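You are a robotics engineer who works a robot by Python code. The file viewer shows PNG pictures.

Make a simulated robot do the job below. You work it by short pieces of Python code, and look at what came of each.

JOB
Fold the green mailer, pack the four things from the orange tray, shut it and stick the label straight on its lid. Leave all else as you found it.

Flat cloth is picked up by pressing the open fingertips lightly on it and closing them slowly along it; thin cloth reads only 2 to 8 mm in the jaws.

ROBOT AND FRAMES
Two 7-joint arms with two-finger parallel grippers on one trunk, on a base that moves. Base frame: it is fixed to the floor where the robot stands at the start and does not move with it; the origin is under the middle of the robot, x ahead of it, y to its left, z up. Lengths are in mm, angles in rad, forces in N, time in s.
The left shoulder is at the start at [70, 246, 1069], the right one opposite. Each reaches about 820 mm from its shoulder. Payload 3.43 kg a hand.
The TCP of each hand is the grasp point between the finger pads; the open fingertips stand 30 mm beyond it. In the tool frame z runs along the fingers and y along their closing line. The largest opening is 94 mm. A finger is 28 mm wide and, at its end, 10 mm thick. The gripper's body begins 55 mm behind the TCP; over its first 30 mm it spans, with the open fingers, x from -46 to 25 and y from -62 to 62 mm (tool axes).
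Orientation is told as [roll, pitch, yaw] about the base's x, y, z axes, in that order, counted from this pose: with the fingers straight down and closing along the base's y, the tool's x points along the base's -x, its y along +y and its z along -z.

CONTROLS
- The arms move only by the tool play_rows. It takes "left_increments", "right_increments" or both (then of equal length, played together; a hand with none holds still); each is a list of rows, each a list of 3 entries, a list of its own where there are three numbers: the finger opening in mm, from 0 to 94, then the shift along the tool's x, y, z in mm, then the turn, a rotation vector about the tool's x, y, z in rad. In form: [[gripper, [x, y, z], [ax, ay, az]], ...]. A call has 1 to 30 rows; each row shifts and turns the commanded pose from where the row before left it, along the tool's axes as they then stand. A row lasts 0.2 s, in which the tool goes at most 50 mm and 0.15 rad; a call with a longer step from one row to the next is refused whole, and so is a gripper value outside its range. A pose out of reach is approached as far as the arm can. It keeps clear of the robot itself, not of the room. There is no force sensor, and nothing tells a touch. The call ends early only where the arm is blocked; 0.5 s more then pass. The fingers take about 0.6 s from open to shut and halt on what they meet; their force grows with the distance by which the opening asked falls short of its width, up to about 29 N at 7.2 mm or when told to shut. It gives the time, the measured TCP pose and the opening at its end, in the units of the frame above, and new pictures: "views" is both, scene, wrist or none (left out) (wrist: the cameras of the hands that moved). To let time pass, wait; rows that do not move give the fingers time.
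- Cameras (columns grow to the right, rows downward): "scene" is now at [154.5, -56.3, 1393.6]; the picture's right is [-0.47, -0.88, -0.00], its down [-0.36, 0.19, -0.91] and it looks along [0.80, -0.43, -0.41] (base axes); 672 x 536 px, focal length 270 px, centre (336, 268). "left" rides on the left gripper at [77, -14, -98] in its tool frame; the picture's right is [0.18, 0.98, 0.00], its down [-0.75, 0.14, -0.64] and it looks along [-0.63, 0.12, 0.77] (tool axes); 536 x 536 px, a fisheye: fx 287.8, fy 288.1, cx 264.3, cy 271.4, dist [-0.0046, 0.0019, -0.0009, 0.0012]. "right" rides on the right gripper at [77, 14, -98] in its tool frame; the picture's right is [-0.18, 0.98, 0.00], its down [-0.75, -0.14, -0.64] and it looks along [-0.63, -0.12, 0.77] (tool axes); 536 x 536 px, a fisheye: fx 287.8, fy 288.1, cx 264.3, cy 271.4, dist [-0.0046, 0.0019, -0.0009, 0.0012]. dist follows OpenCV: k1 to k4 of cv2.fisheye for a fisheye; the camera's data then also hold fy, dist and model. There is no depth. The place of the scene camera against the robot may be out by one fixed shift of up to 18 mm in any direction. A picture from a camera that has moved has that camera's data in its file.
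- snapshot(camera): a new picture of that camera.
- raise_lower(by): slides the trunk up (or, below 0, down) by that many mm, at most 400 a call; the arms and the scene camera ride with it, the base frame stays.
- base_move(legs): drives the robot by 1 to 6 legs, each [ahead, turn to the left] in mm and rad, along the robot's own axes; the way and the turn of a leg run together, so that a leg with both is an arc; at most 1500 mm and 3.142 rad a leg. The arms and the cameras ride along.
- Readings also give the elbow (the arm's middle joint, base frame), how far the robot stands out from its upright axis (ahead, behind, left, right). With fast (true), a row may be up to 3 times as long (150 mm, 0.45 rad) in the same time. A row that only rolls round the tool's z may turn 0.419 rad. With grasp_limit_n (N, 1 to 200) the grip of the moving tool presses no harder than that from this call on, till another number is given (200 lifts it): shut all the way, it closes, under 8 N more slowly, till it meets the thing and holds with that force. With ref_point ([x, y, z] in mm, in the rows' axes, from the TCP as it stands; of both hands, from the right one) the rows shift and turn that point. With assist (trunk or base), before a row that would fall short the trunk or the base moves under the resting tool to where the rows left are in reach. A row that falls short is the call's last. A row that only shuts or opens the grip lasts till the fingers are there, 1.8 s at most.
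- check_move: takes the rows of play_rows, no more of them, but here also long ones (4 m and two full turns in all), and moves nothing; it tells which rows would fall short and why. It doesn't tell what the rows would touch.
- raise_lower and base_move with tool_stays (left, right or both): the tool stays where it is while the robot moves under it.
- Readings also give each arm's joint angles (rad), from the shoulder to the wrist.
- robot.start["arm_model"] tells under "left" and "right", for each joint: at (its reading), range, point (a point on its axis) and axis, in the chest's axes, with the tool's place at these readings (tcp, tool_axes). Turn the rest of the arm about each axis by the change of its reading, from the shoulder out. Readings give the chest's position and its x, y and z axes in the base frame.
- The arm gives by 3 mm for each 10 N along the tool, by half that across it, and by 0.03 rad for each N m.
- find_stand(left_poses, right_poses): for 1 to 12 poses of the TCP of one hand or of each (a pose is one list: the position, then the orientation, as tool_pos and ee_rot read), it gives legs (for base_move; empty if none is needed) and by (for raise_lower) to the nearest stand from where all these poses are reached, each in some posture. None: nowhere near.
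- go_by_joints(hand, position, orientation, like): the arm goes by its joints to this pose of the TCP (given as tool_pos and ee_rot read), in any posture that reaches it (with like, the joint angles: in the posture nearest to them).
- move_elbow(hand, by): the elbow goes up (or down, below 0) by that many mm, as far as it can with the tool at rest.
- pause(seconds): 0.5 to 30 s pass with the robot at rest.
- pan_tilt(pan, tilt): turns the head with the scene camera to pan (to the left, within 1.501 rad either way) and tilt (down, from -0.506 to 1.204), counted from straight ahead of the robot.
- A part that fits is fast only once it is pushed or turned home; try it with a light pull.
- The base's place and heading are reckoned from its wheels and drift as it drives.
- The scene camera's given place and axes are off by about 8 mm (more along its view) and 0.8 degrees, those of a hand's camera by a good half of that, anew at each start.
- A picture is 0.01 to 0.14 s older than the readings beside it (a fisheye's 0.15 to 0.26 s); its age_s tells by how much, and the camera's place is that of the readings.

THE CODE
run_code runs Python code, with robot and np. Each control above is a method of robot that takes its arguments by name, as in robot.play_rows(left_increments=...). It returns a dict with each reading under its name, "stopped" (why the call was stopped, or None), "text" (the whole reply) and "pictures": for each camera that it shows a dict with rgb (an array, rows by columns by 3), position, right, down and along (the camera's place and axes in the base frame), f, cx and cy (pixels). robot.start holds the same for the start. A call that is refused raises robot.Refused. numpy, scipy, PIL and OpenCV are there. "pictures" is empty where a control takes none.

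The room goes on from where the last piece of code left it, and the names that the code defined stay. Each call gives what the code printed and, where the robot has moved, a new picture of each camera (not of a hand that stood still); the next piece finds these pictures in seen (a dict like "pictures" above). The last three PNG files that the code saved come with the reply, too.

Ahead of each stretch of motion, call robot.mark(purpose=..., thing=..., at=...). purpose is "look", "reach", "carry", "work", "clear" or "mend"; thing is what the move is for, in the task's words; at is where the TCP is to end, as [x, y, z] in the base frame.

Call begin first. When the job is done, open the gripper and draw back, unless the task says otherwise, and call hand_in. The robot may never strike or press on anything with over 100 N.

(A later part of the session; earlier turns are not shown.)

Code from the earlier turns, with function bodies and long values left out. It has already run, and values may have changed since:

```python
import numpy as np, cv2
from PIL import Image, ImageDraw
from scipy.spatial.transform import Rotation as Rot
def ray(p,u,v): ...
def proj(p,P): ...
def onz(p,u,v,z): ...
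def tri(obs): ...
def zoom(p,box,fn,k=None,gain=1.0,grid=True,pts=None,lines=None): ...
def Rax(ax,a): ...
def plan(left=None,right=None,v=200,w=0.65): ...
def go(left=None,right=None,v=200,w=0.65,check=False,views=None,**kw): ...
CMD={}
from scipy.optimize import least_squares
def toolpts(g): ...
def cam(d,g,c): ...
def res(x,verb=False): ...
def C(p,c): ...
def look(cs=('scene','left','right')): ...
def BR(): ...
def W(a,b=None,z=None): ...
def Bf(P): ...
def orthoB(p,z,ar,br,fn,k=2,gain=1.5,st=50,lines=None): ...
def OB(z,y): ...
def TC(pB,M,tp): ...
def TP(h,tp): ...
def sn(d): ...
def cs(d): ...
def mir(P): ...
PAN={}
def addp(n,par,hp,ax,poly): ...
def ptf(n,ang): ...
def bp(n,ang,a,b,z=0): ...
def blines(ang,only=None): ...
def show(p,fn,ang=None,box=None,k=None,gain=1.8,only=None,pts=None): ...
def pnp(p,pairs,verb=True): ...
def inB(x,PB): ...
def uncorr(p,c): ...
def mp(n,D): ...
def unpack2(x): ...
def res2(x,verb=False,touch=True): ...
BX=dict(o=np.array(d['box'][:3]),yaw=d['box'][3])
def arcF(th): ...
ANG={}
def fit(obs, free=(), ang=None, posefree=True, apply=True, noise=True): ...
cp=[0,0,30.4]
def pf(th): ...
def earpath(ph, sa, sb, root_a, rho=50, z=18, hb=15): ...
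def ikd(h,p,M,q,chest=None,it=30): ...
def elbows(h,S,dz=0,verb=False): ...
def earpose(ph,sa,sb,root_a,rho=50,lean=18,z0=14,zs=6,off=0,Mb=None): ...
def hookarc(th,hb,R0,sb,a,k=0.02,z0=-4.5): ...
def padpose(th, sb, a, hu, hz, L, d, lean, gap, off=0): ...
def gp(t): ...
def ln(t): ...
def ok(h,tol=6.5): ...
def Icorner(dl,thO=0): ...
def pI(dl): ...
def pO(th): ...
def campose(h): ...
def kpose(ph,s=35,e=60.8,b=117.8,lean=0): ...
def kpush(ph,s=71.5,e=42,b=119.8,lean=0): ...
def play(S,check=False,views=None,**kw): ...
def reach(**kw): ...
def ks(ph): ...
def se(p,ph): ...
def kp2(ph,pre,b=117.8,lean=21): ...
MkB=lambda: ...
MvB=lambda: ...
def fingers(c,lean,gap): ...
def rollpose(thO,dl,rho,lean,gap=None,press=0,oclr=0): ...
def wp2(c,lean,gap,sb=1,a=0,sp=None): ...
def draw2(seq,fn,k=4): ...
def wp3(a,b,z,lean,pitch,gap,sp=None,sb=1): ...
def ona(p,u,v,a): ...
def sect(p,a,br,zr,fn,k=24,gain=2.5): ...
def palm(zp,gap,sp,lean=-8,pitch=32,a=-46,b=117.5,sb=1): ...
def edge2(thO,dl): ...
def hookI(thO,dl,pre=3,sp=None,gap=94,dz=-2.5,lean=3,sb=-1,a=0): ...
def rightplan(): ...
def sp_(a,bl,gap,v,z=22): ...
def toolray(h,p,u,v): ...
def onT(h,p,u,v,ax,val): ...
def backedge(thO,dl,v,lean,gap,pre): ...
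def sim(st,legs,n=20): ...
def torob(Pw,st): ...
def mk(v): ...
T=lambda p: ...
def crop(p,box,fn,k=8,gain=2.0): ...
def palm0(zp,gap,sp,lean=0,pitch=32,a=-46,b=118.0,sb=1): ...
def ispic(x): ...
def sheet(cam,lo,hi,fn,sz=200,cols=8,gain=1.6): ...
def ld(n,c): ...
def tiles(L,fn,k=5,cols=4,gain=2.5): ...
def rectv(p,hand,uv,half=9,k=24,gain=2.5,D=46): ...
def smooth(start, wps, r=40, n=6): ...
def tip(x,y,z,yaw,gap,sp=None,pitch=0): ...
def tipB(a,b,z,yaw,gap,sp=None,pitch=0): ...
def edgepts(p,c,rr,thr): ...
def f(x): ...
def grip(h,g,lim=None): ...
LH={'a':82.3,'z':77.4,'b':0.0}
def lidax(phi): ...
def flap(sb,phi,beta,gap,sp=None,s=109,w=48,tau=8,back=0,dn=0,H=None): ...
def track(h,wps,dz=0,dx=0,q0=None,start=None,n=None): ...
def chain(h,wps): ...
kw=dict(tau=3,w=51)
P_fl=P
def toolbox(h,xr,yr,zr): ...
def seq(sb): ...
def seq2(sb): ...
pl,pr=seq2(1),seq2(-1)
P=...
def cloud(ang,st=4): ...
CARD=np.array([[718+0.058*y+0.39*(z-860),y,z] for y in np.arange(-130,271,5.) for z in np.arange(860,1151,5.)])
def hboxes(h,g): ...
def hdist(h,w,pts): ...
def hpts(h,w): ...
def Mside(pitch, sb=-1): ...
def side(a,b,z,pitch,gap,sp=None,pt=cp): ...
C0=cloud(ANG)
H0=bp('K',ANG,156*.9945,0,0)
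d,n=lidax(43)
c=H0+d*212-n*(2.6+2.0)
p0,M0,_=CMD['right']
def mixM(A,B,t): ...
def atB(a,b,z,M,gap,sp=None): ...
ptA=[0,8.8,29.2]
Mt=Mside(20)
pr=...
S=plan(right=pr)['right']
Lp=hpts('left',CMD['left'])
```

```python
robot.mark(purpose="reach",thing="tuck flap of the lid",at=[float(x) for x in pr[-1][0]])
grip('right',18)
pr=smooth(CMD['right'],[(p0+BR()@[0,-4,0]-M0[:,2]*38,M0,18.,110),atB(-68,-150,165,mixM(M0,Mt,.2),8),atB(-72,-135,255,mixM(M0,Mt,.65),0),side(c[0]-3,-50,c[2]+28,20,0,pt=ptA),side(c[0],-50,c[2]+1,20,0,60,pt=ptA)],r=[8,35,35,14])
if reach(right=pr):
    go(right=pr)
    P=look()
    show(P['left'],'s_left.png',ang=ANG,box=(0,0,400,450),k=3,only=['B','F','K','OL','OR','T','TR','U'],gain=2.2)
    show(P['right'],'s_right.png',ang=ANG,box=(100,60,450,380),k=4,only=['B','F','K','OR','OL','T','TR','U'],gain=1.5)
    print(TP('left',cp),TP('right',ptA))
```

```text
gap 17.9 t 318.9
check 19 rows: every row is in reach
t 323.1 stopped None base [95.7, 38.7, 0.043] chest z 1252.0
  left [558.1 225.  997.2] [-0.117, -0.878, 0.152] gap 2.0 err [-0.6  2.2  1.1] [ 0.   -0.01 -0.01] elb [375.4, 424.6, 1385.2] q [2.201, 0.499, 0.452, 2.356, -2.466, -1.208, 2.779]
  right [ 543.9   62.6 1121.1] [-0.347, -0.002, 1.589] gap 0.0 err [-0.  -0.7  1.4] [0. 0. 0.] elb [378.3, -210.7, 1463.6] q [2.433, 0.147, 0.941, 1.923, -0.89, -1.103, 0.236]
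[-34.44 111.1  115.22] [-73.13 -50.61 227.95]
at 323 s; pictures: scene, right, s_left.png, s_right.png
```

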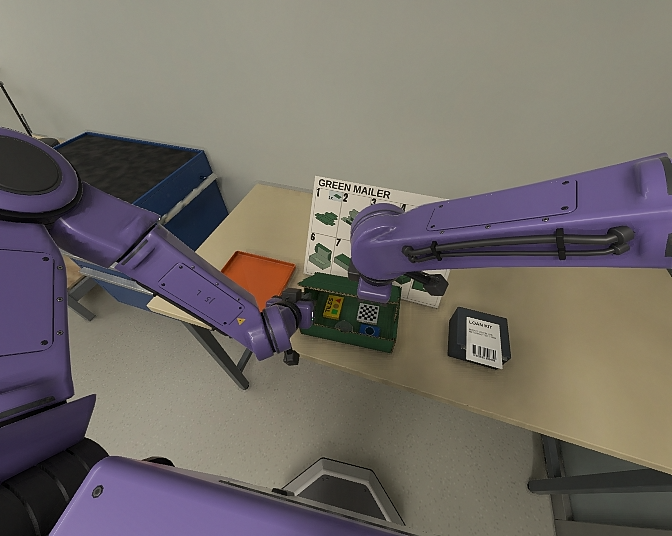

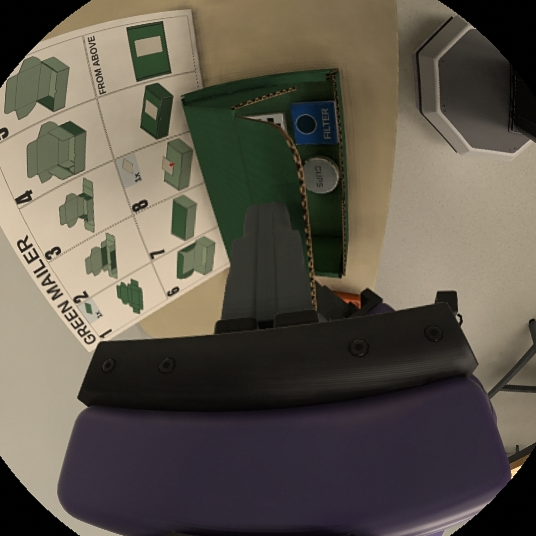

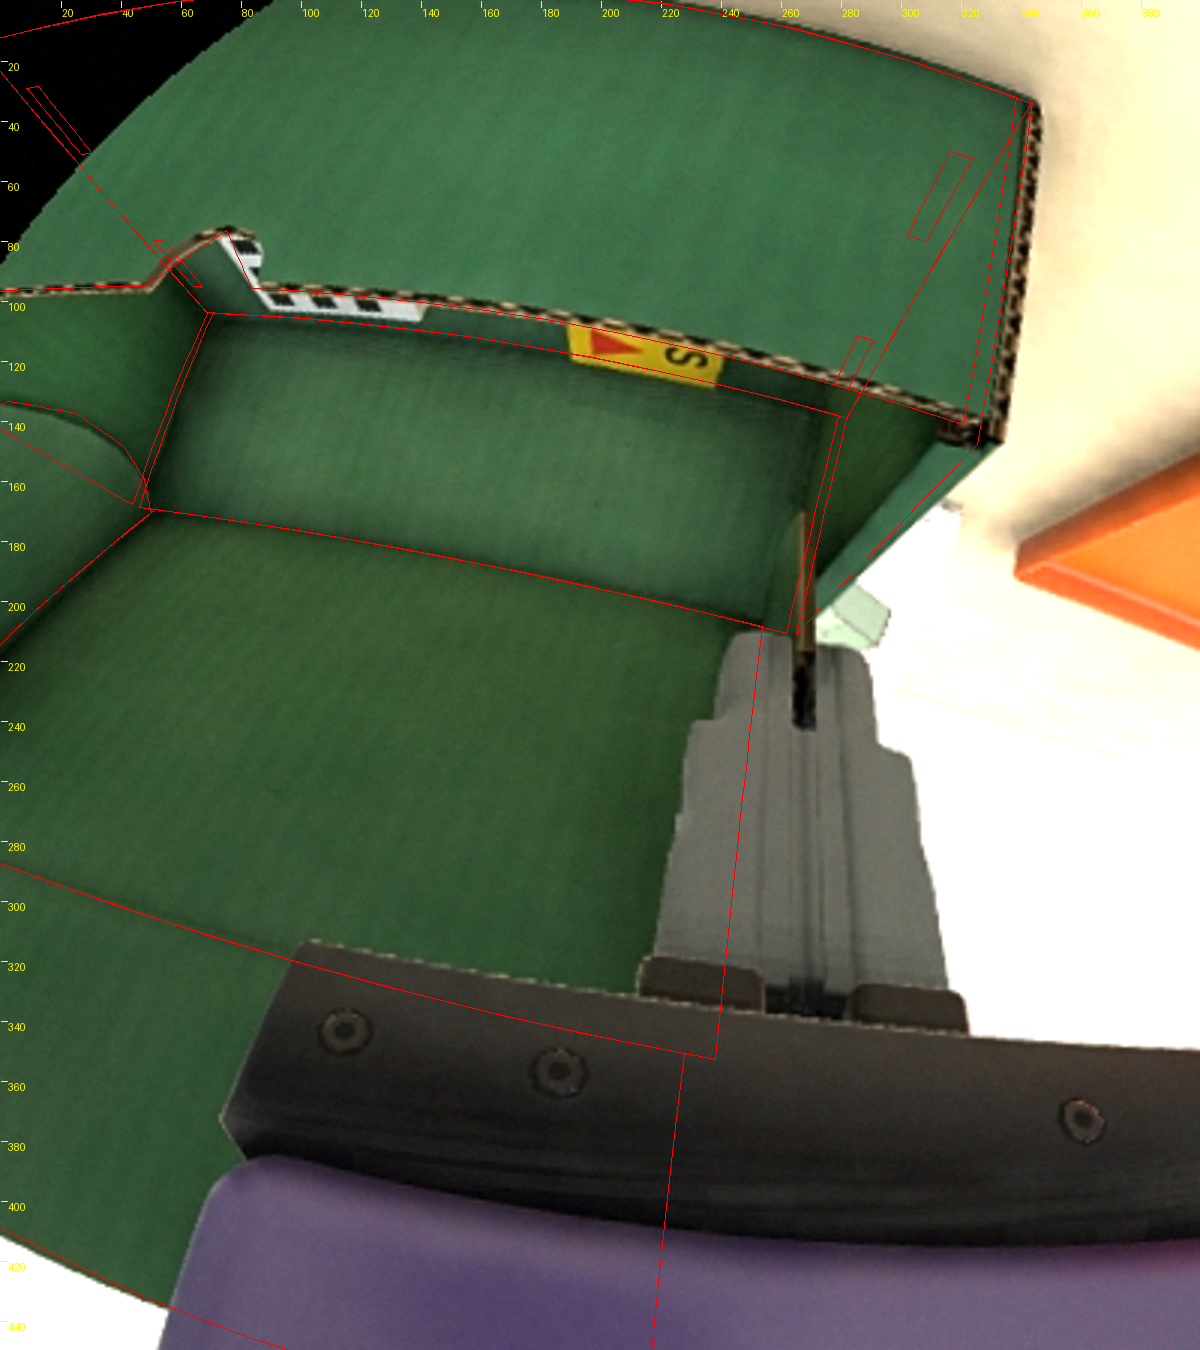

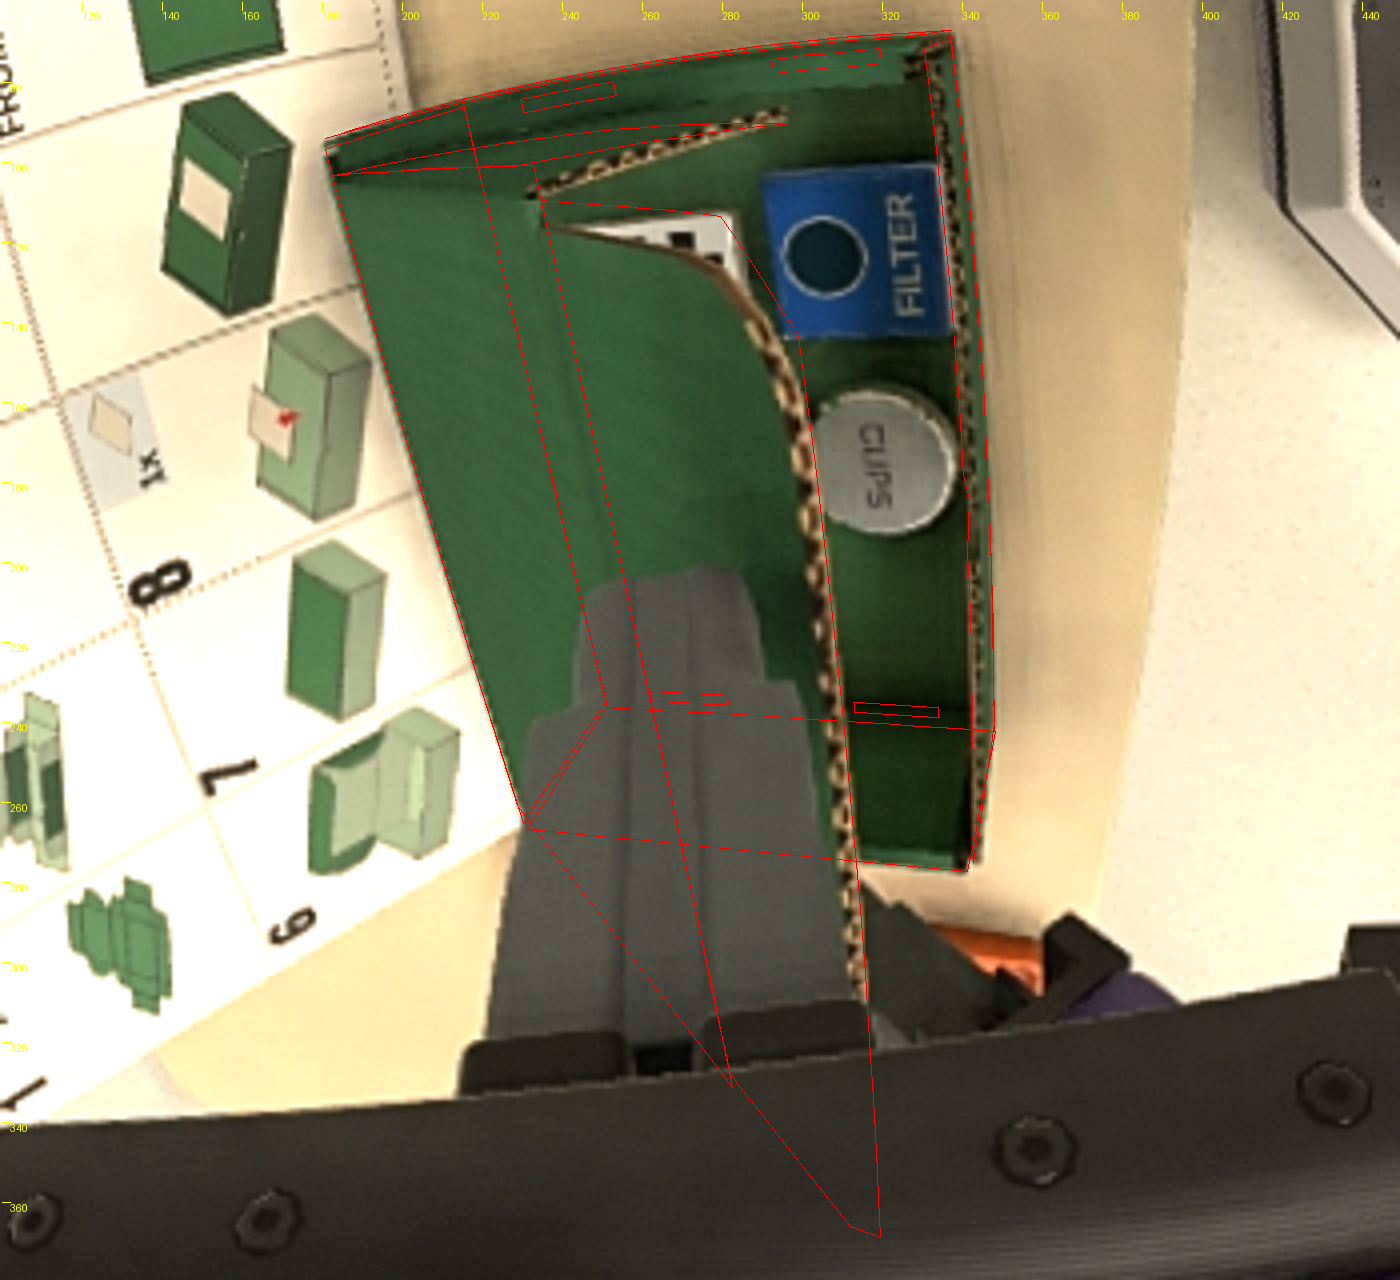

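```python
p0,M0,_=CMD['left']
Mb=tipB(0,0,0,0,0,pitch=2)[1]
def lpath(g0=18.):
    return smooth([p0,M0,g0],[(p0+BR()@[0,5,0]-M0[:,2]*38,M0,18.,110),atB(-60,172,160,mixM(M0,Mb,.25),30),atB(25,172,165,mixM(M0,Mb,.8),60),atB(97,95,140,Mb,85),atB(101,-15,112,Mb,90),atB(98.5,-15,58,Mb,90,80)],r=[8,35,50,50,22])
pl=lpath(); Rp=hpts('right',CMD['right'])
for w in plan(left=pl)['left']: print(Bf(w[0]+w[1]@cp).round(0),round(w[2]),'box',hdist('left',w,C0),'R',hdist('left',w,Rp),'card',hdist('left',w,CARD))
print(reach(left=pl))
# card check
for c_ in('right',):
    X=onz(P[c_],199.5,84,860.1); print('card foot',X.round(0),718+0.058*X[1])
print(tri([(P['scene'],470.5,203.5),(P_fl['right'],0,0)])[0] if False else '')
zoom(P['scene'],(290,160,490,320),'z1.png',k=6,gain=1.2,lines=[[[718+0.058*y+0.39*(z-860),y,z] for y,z in((-125,860),(-125,1150),(272,1150),(272,860),(-125,860))]])
zoom(P_fl['right'],(0,40,300,340),'z2.png',k=4,gain=1.2,lines=[[[718+0.058*y+0.39*(z-860),y,z] for y,z in((-125,860),(-125,1150),(272,1150),(272,860),(-125,860))]])
```

```text
[-42. 110. 121.] 6 box (0.3, 2) R (50.3, 9) card (185.4, 2)
[-58. 113. 134.] 18 box (7.5, 2) R (52.4, 9) card (204.7, 2)
[-62. 142. 148.] 24 box (17.6, 2) R (69.8, 9) card (213.7, 2)
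[-53. 164. 157.] 31 box (17.9, 4) R (89.6, 9) card (208.6, 2)
[-34. 172. 161.] 39 box (15.8, 4) R (93.9, 9) card (191.4, 2)
[-12. 172. 162.] 47 box (15.8, 4) R (92.7, 9) card (169.1, 2)
[ 14. 167. 162.] 56 box (18.3, 2) R (88.0, 9) card (144.0, 2)
[ 43. 150. 158.] 66 box (23.3, 2) R (71.5, 9) card (113.2, 2)
[ 68. 125. 150.] 75 box (34.9, 2) R (61.3, 9) card (84.3, 2)
[ 88.  95. 141.] 82 box (41.6, 2) R (71.8, 9) card (60.5, 2)
[ 98.  59. 131.] 86 box (41.2, 0) R (63.6, 9) card (45.3, 2)
[100.  23. 122.] 88 box (35.6, 0) R (52.2, 7) card (37.4, 2)
[101.  -8. 110.] 90 box (27.5, 0) R (46.2, 7) card (30.1, 2)
[100. -14.  96.] 90 box (17.4, 0) R (45.4, 7) card (24.9, 2)
[100. -15.  81.] 90 box (6.6, 0) R (44.2, 7) card (20.1, 2)
[ 99. -15.  66.] 90 box (4.8, 0) R (44.3, 7) card (15.2, 2)
[ 98. -15.  58.] 90 box (4.1, 0) R (46.2, 7) card (12.8, 2)
check 17 rows: every row is in reach
True
card foot [722. -11. 860.] 717.3602956511714
at 323 s; pictures: scene, z1.png, z2.png
```

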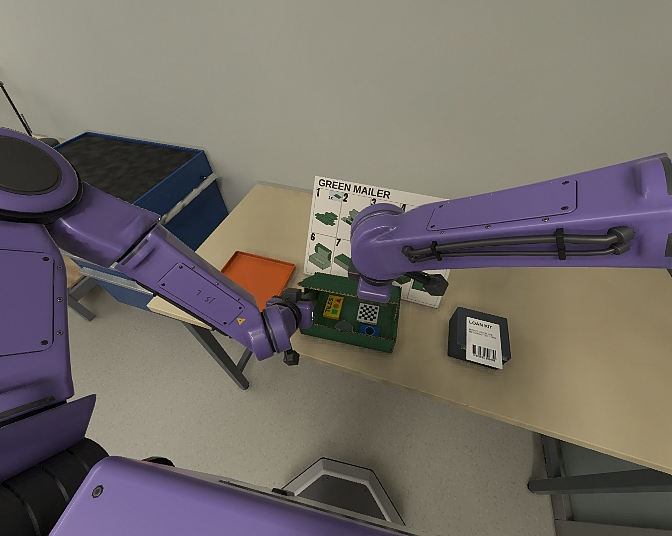

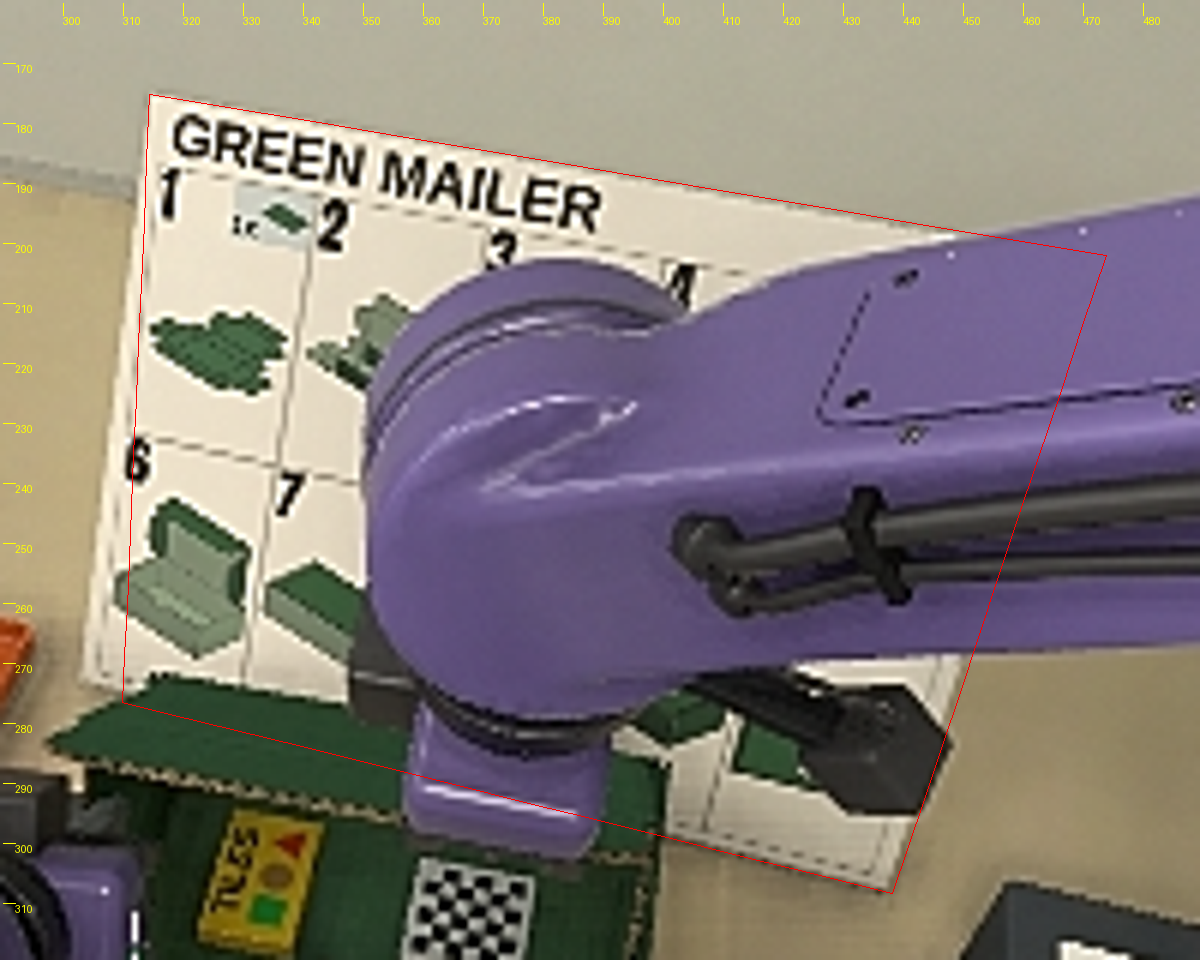

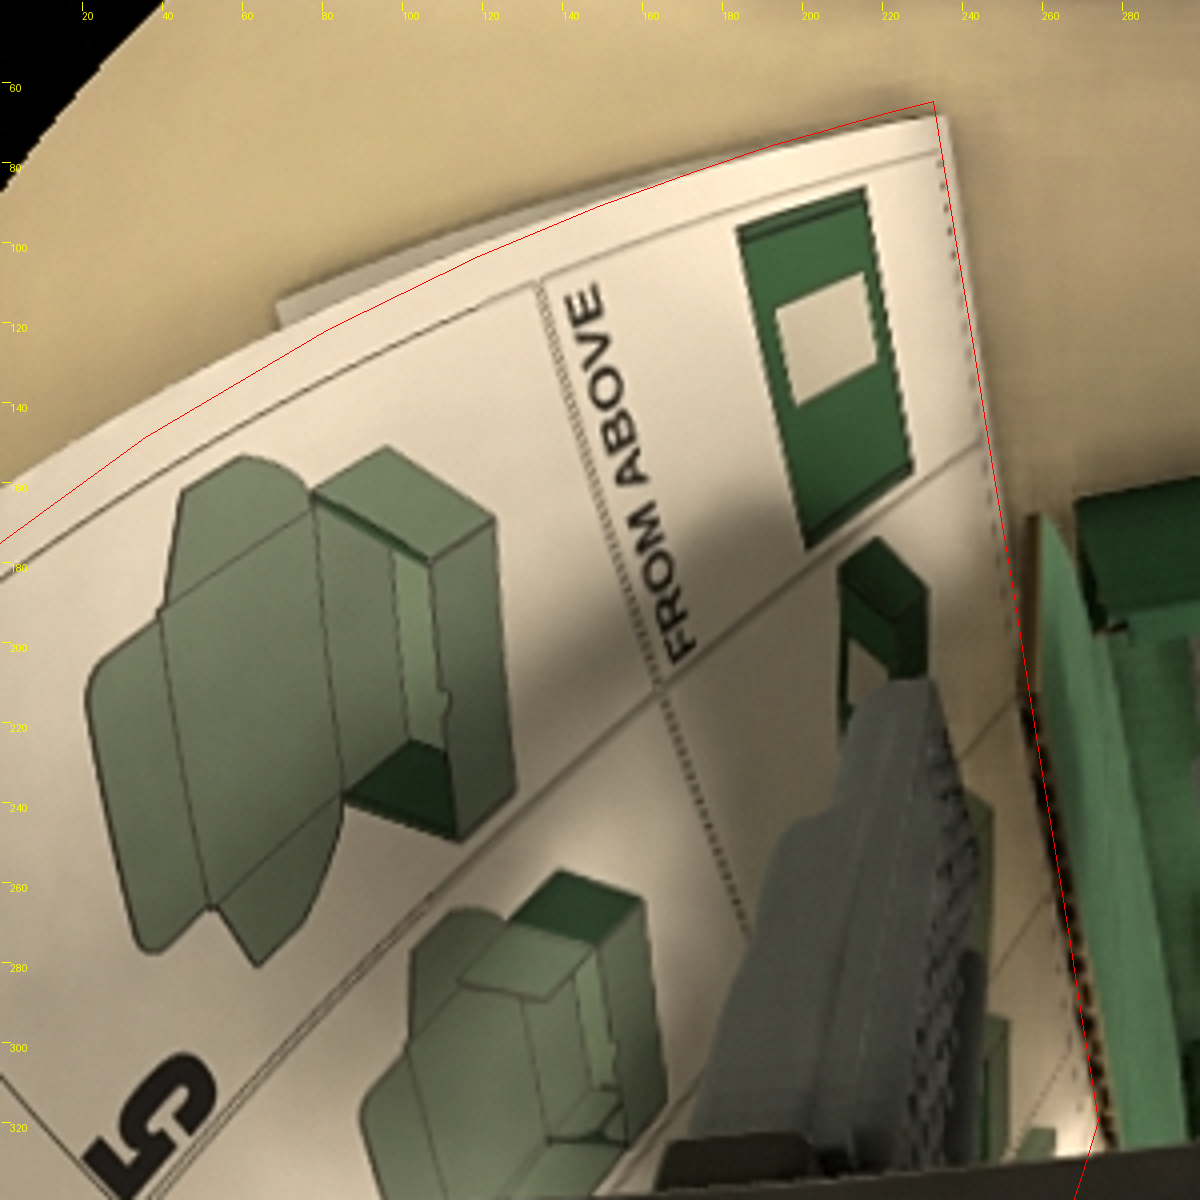

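```python
crop(P['right'],(0,0,220,260),'z1.png',k=5,gain=1.2)
crop(P_fl['left'],(290,110,536,440),'z2.png',k=4,gain=1.2)
```

```text
at 323 s; pictures: z1.png, z2.png
```

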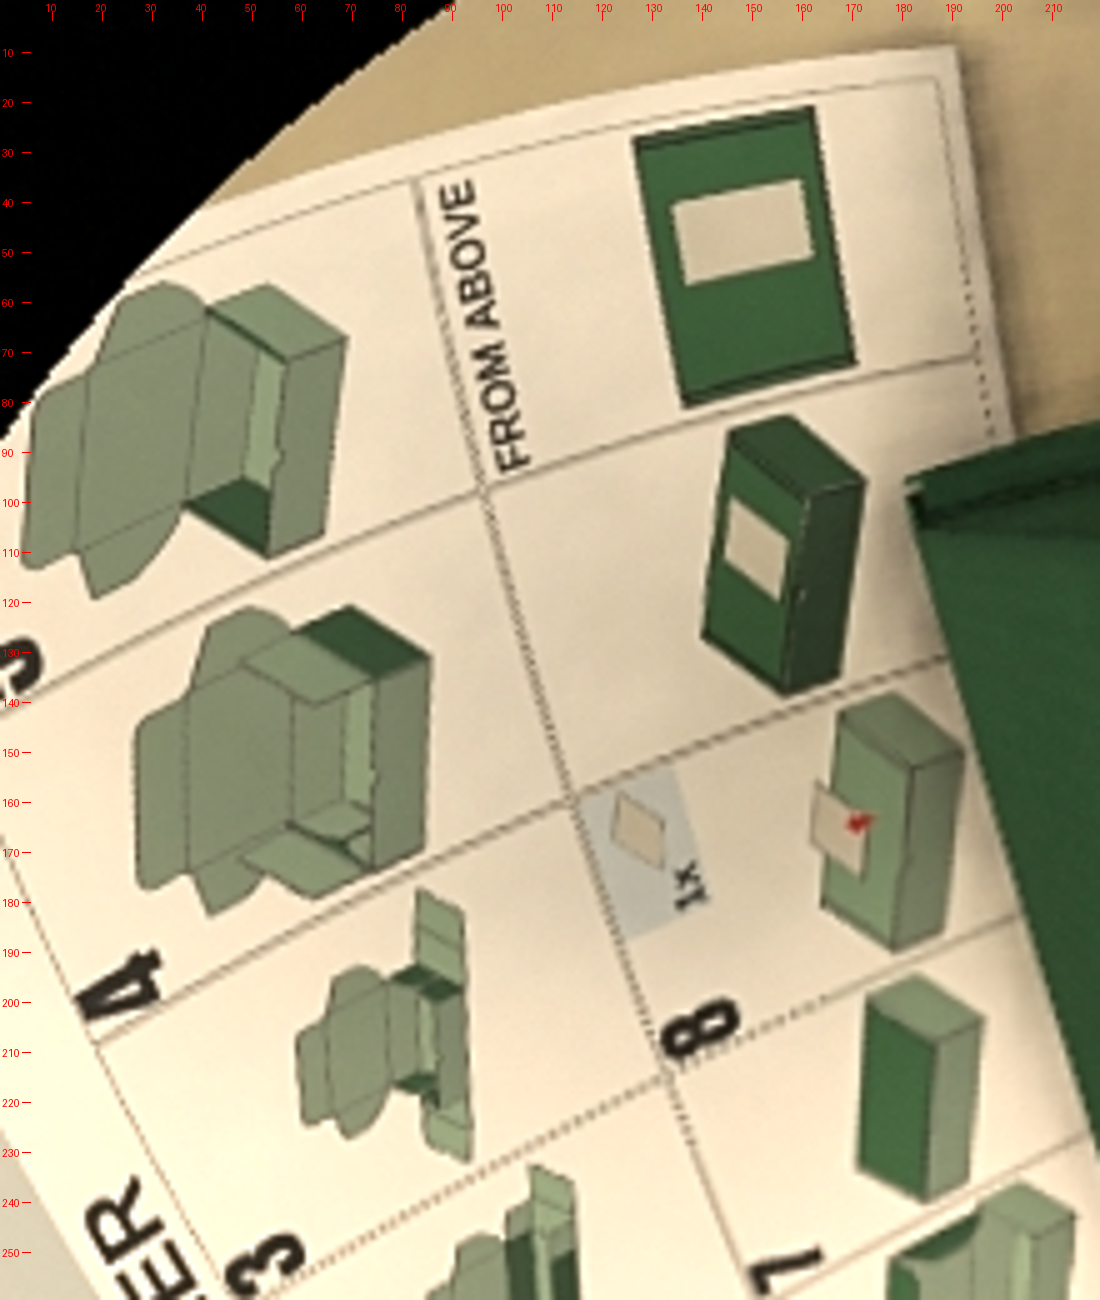

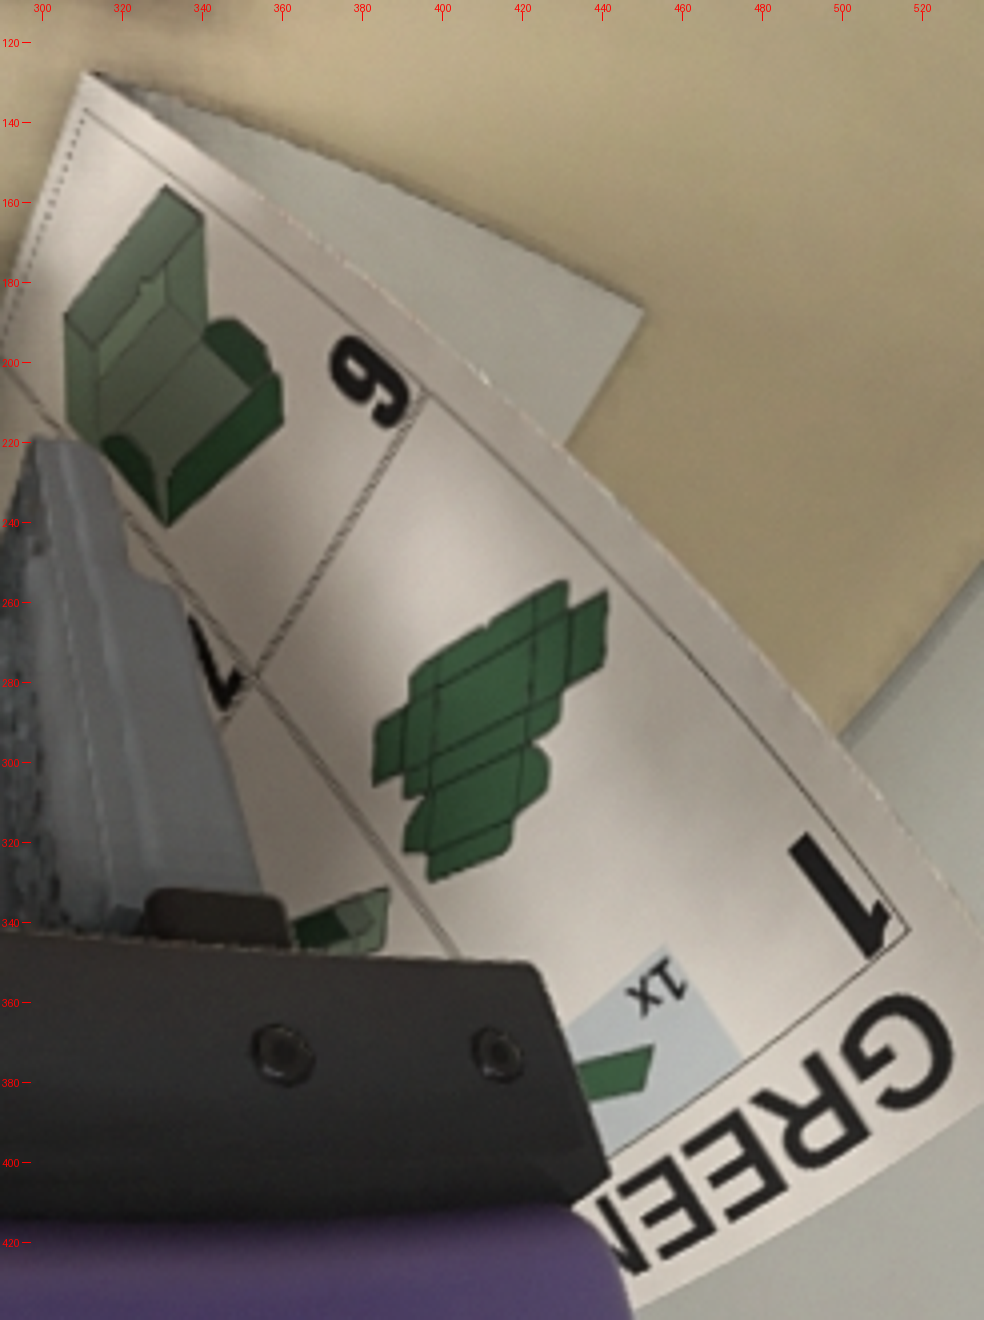

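```python
P_ho=P; R1,R2,L1=P_fl['right'],P['right'],P_fl['left']
pts=[]
for o in ([(R1,236,68.5),(R2,190.5,8.7)],[(R1,183.7,96.7),(R2,126,27.2)],[(R1,227.5,156.3),(R2,170.8,72.2)],[(R1,134,110.5),(R2,82.5,35.2)],[(R1,164,212),(R2,96.2,97.7)],[(R1,64,281.5),(R2,18.5,119.3)],[(R1,113,250.5),(R2,53.3,111.5)],
          [(L1,310.5,127.3),(P['scene'],303.3,273.3)],[(L1,517,342),(P['scene'],316.3,187.2)],[(L1,396.5,207),(P['scene'],310.3,232.3)]):
    X,e=tri(o); pts.append(X); print(X.round(1),e)
pts=np.array(pts); co=np.linalg.lstsq(np.c_[np.ones(len(pts)),pts[:,1],pts[:,2]-860],pts[:,0],rcond=None)[0]; print(co,(np.c_[np.ones(len(pts)),pts[:,1],pts[:,2]-860]@co-pts[:,0]).round(1))
CARD=np.array([[co@[1,y,z-860],y,z] for y in np.arange(-125,296,5.) for z in np.arange(860,1161,5.)])
for w in plan(left=pl)['left'][-5:]: print(Bf(w[0]+w[1]@cp).round(0),'card',hdist('left',w,CARD),[round(float(np.linalg.norm(np.maximum(np.maximum(b[:,0]-(CARD-w[0])@w[1],(CARD-w[0])@w[1]-b[:,1]),0),axis=1).min())) for b in hboxes('left',w[2])])
# rectify the last panel
nrm=np.array([1,-co[1],-co[2]]); nrm/=np.linalg.norm(nrm); ey=np.array([co[1],1,0]); ey/=np.linalg.norm(ey); eu=np.cross(nrm,ey); o_=np.array([co@[1,-120,0],-120,860])
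ims=[]
for p in (R1,R2):
    k=8; U_,V_=np.meshgrid(np.arange(100,-5,-1/k),np.arange(110,20,-1/k)); q=proj(p,o_+U_[...,None]*ey+V_[...,None]*eu).astype(np.float32)
    ims.append(np.clip(cv2.remap(p['rgb'],q[...,0],q[...,1],cv2.INTER_CUBIC)*1.3,0,255).astype(np.uint8))
Image.fromarray(np.hstack(ims)).save('z1.png')
```

```text
[ 708.7 -120.1  862.4] [0.5 0.5]
[ 753.2 -110.1  936.8] [0.4 0.4]
[735.7 -37.2 896.4] [0.5 0.5]
[ 779.5 -115.7  980.7] [0.2 0.2]
[785.6 -35.4 980.8] [0.2 0.2]
[ 831.3  -52.  1061.2] [1. 1.]
[ 813.1  -41.  1025.2] [0.9 0.9]
[737.1 297.4 863.1] [2.4 2.4]
[ 873.8  278.5 1095.9] [0.1 0.1]
[805.3 284.2 982.5] [0.6 0.6]
[715.56   0.06   0.59] [ 0.6  1.  -0.9  0.5 -0.5  0.6 -1.8 -0.7 -0.1  1.3]
[101.  -8. 110.] card (45.7, 2) [53, 65, 46, 58, 82, 86, 70, 174, 96, 99]
[100. -14.  96.] card (38.6, 2) [45, 58, 39, 51, 75, 79, 63, 167, 89, 92]
[100. -15.  81.] card (31.4, 2) [38, 51, 31, 44, 67, 71, 56, 160, 81, 85]
[ 99. -15.  66.] card (24.2, 2) [31, 43, 24, 36, 60, 64, 49, 153, 74, 78]
[ 98. -15.  58.] card (20.6, 2) [28, 40, 21, 33, 57, 61, 45, 149, 71, 74]
at 323 s; pictures: z1.png
```

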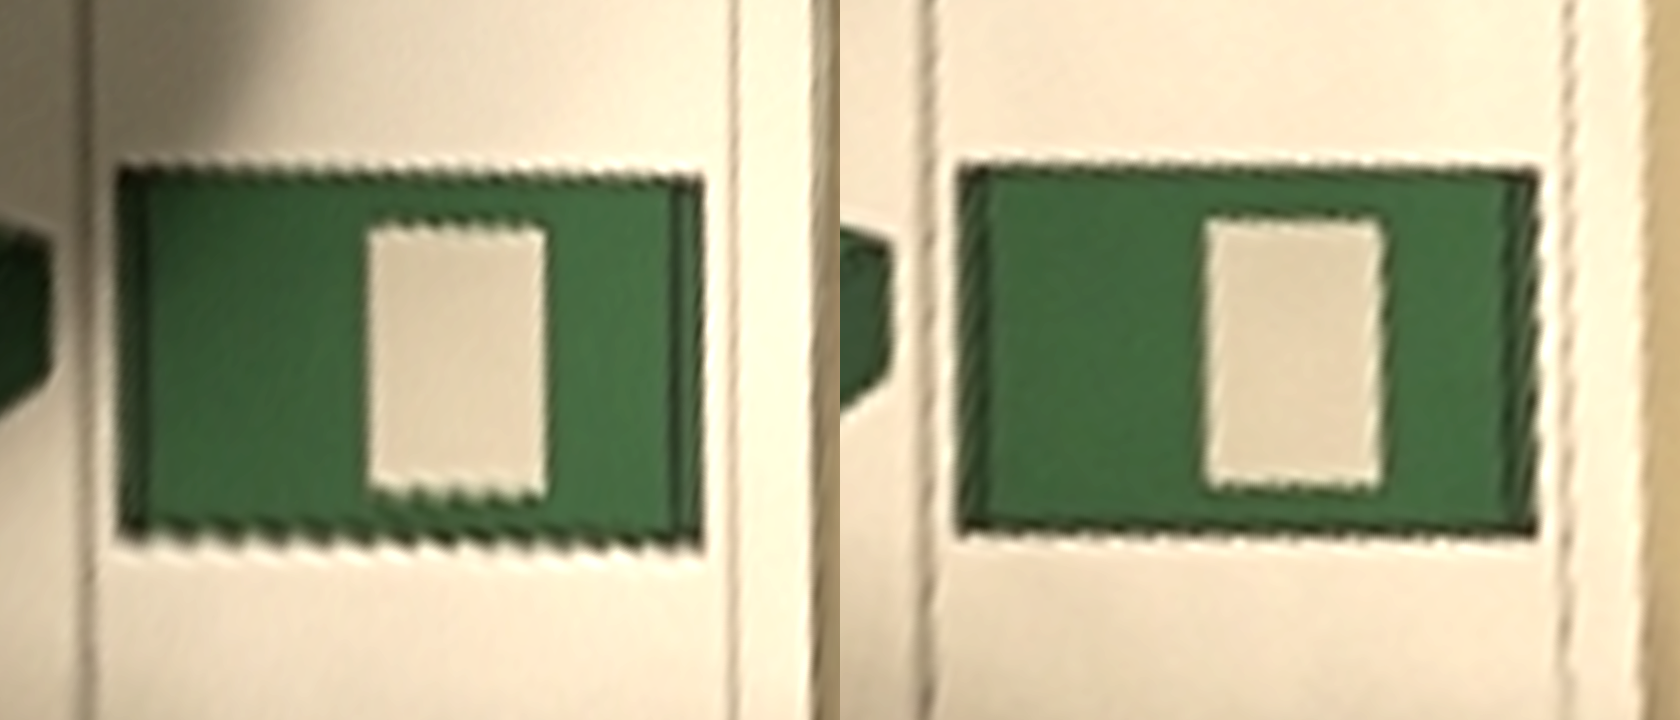

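```python
robot.mark(purpose="reach",thing="rear wall of the green mailer",at=[float(x) for x in pl[-1][0]])
grip('left',19)
pl=lpath(19.)
if reach(left=pl):
    go(left=pl)
    P=look()
    show(P['left'],'s_left.png',ang=ANG,box=(40,40,500,350),k=3,only=['B','K','OL','OR','T'],gain=1.6)
    show(P['right'],'s_right.png',ang=ANG,box=(100,60,450,380),k=4,only=['B','F','K','OR','OL','T','TR','U'],gain=1.5)
    print(TP('left',cp),TP('right',ptA))
```

```text
gap 18.7 t 323.7
check 17 rows: every row is in reach
t 327.6 stopped None base [95.7, 38.7, 0.043] chest z 1252.1
  left [715.  103.2 949.9] [-0.003, -0.029, 0.014] gap 90.2 err [-0.5  2.1 -1.2] [-0.    0.01 -0.  ] elb [441.2, 256.8, 1278.7] q [1.745, -0.091, 0.665, 0.845, -0.417, -1.236, 0.949]
  right [ 544.4   64.  1122.5] [-0.347, -0.002, 1.587] gap 0.0 err [0.5 0.7 2.8] [ 0.  0. -0.] elb [379.4, -216.9, 1459.7] q [2.421, 0.157, 0.953, 1.925, -0.901, -1.119, 0.248]
[ 97.84 -12.96  56.81] [-72.6  -49.23 229.35]
at 328 s; pictures: scene, left, s_left.png, s_right.png
```

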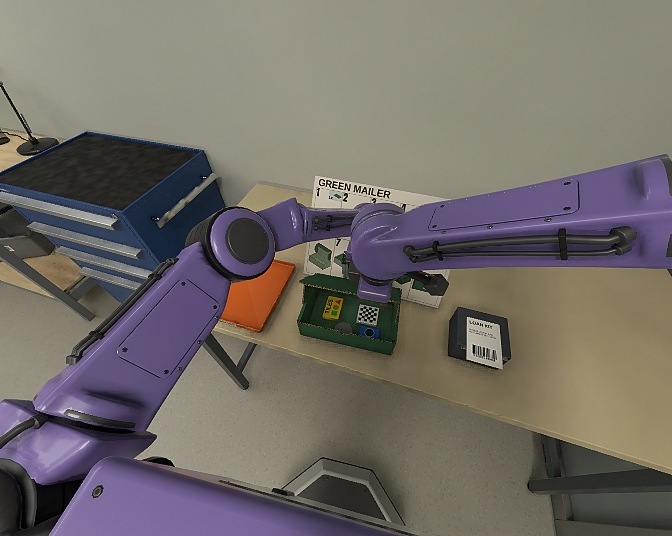

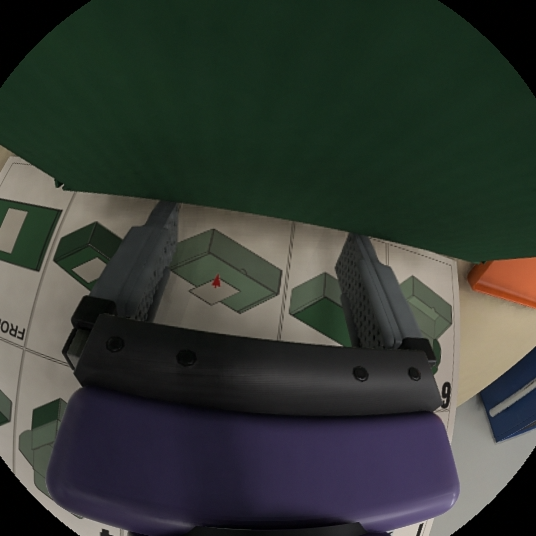

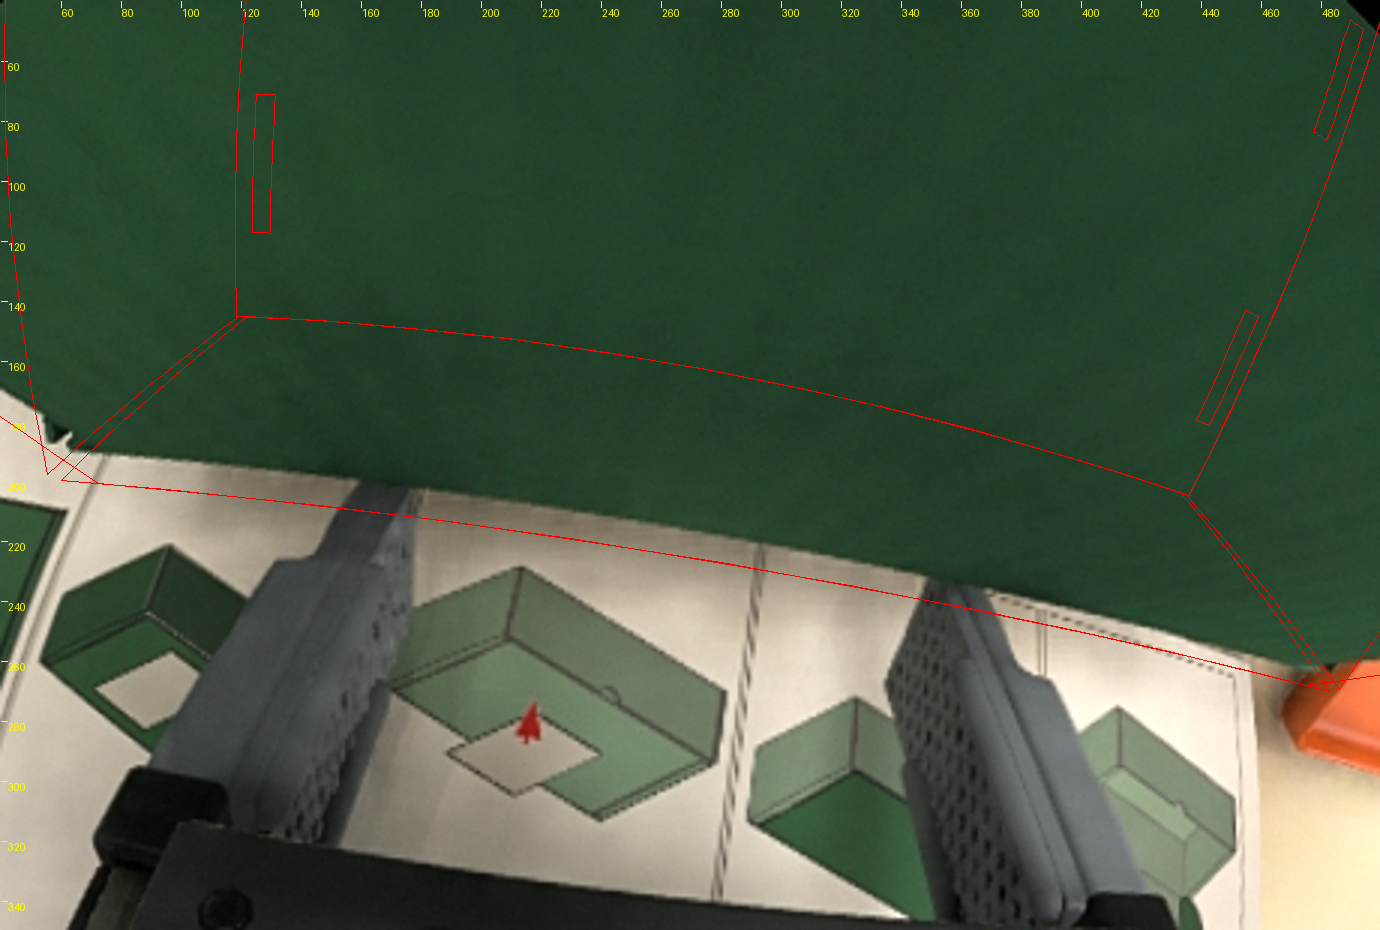

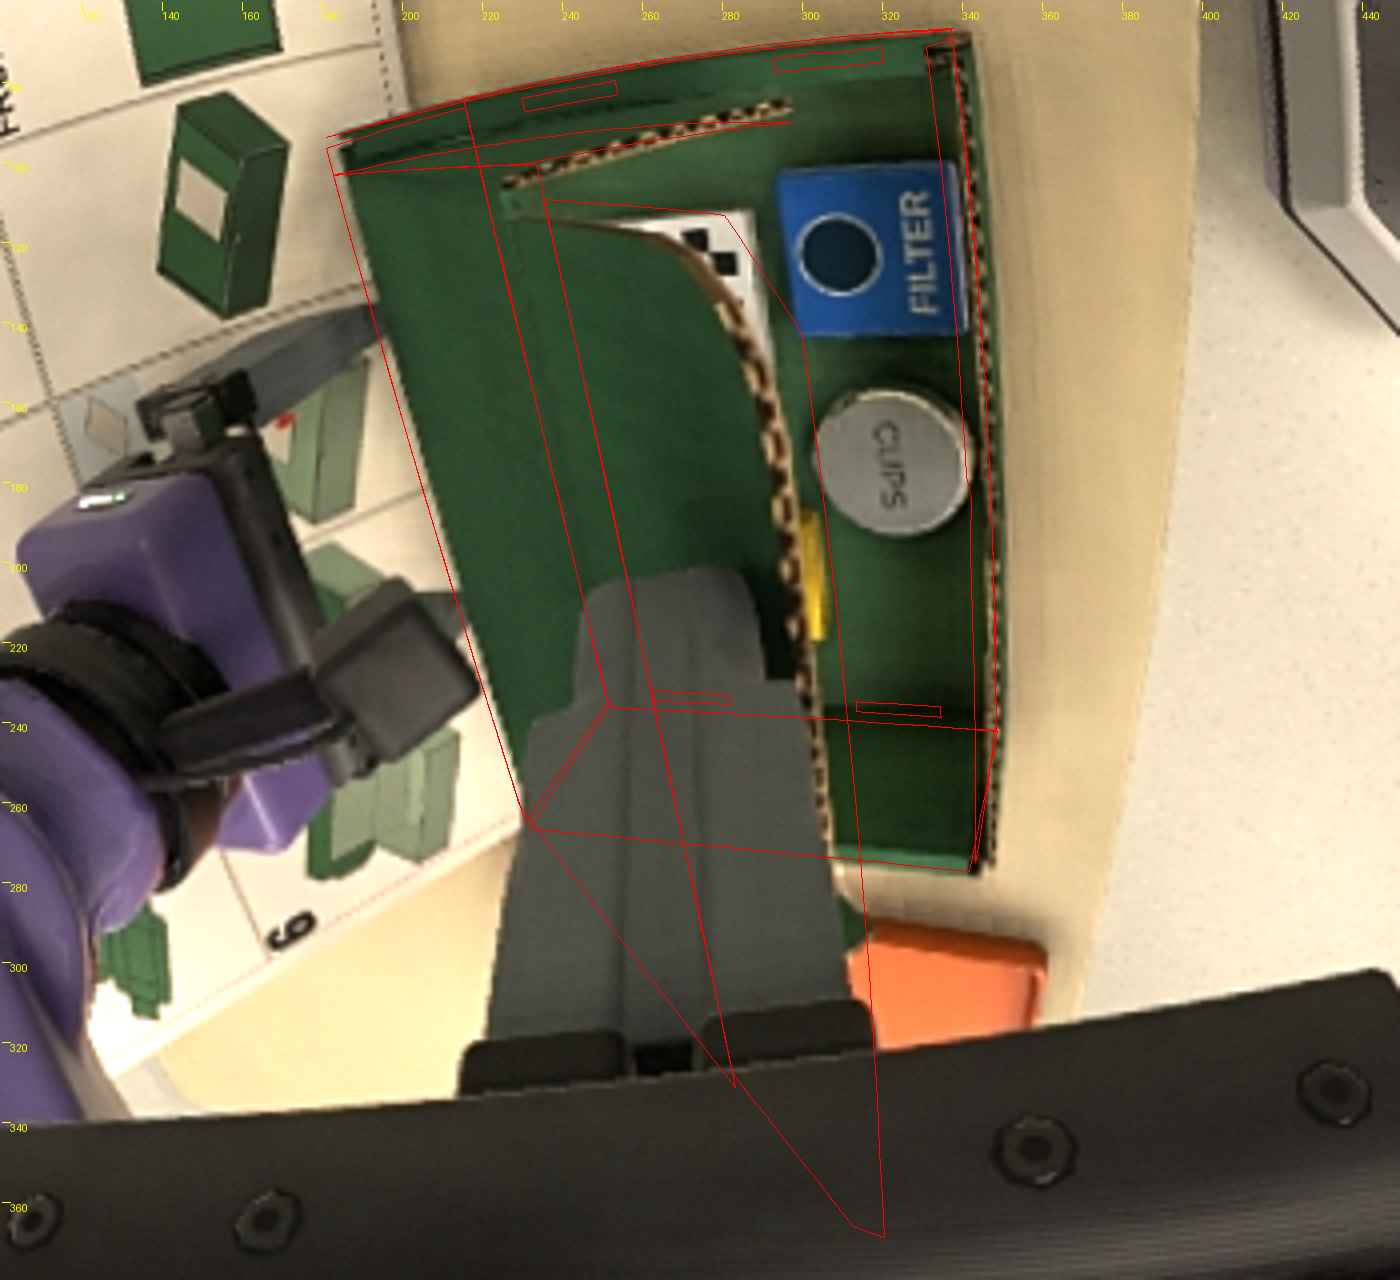

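```python
crop(P['right'],(170,55,360,300),'z1.png',k=6,gain=1.8)
def fitL(obs,lines,free=('T','U'),apply=True,posefree=True):
    # obs: (pic,panel,a,b,z,u,v) points; lines: (pic,panel,a,z,u,v) with b unknown; a,b as measured on the flat blank
    o0=BX['o'].copy(); y0=BX['yaw']; nf=len(free)
    def f(x):
        A=dict(ANG); A.update(dict(zip(free,x[3:3+nf]))); Z=Rax([0,0,1],y0+x[2]); T=lambda q:Z@q+o0+[x[0],x[1],0]
        out=[x[:3]/([20,20,.1] if posefree else [.3,.3,.002]),(x[3:3+nf]-np.array([ANG.get(n,0) for n in free]))/60]
        for p,n,a,b,z,u,v in obs: out.append((proj(p,T(bp(n,A,a,b,z)))-[u,v])/.7)
        for p,n,a,z,u,v in lines:
            A0=T(bp(n,A,a,0,z)); e=Z[:,1]; r_=ray(p,u,v); m=np.cross(e,r_); m/=np.linalg.norm(m); dv=A0-np.array(p['position'])
            out.append([m@dv/np.linalg.norm(dv-e*(dv@e))*p['f']/.7])
        return np.concatenate(out)
    s=least_squares(f,np.r_[0,0,0,[ANG.get(n,0) for n in free]],x_scale='jac'); x=s.x
    print('res',(s.fun[3+nf:]*.7).round(1),'shift',(np.r_[x[:2],0]@BR()).round(1),'yaw',round(np.degrees(x[2]),2),{n:round(float(v),1) for n,v in zip(free,x[3:])})
    if apply: BX['o']=o0+[x[0],x[1],0]; BX['yaw']=y0+x[2]; ANG.update({n:float(v) for n,v in zip(free,x[3:])})
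print(PAN['U'],PAN['T'][1])
```

```text
('T', array([307.3,   0. ,   0. ]), array([ 0., -1.,  0.]), array([[ 307.3 , -104.42,    0.  ],
       [ 362.99, -104.42,    0.  ],
       [ 375.92,  -91.49,    0.  ],
       [ 375.92,   91.49,    0.  ],
       [ 362.99,  104.42,    0.  ],
       [ 307.3 ,  104.42,    0.  ]])) [155.14   0.     0.  ]
at 328 s; pictures: z1.png
```

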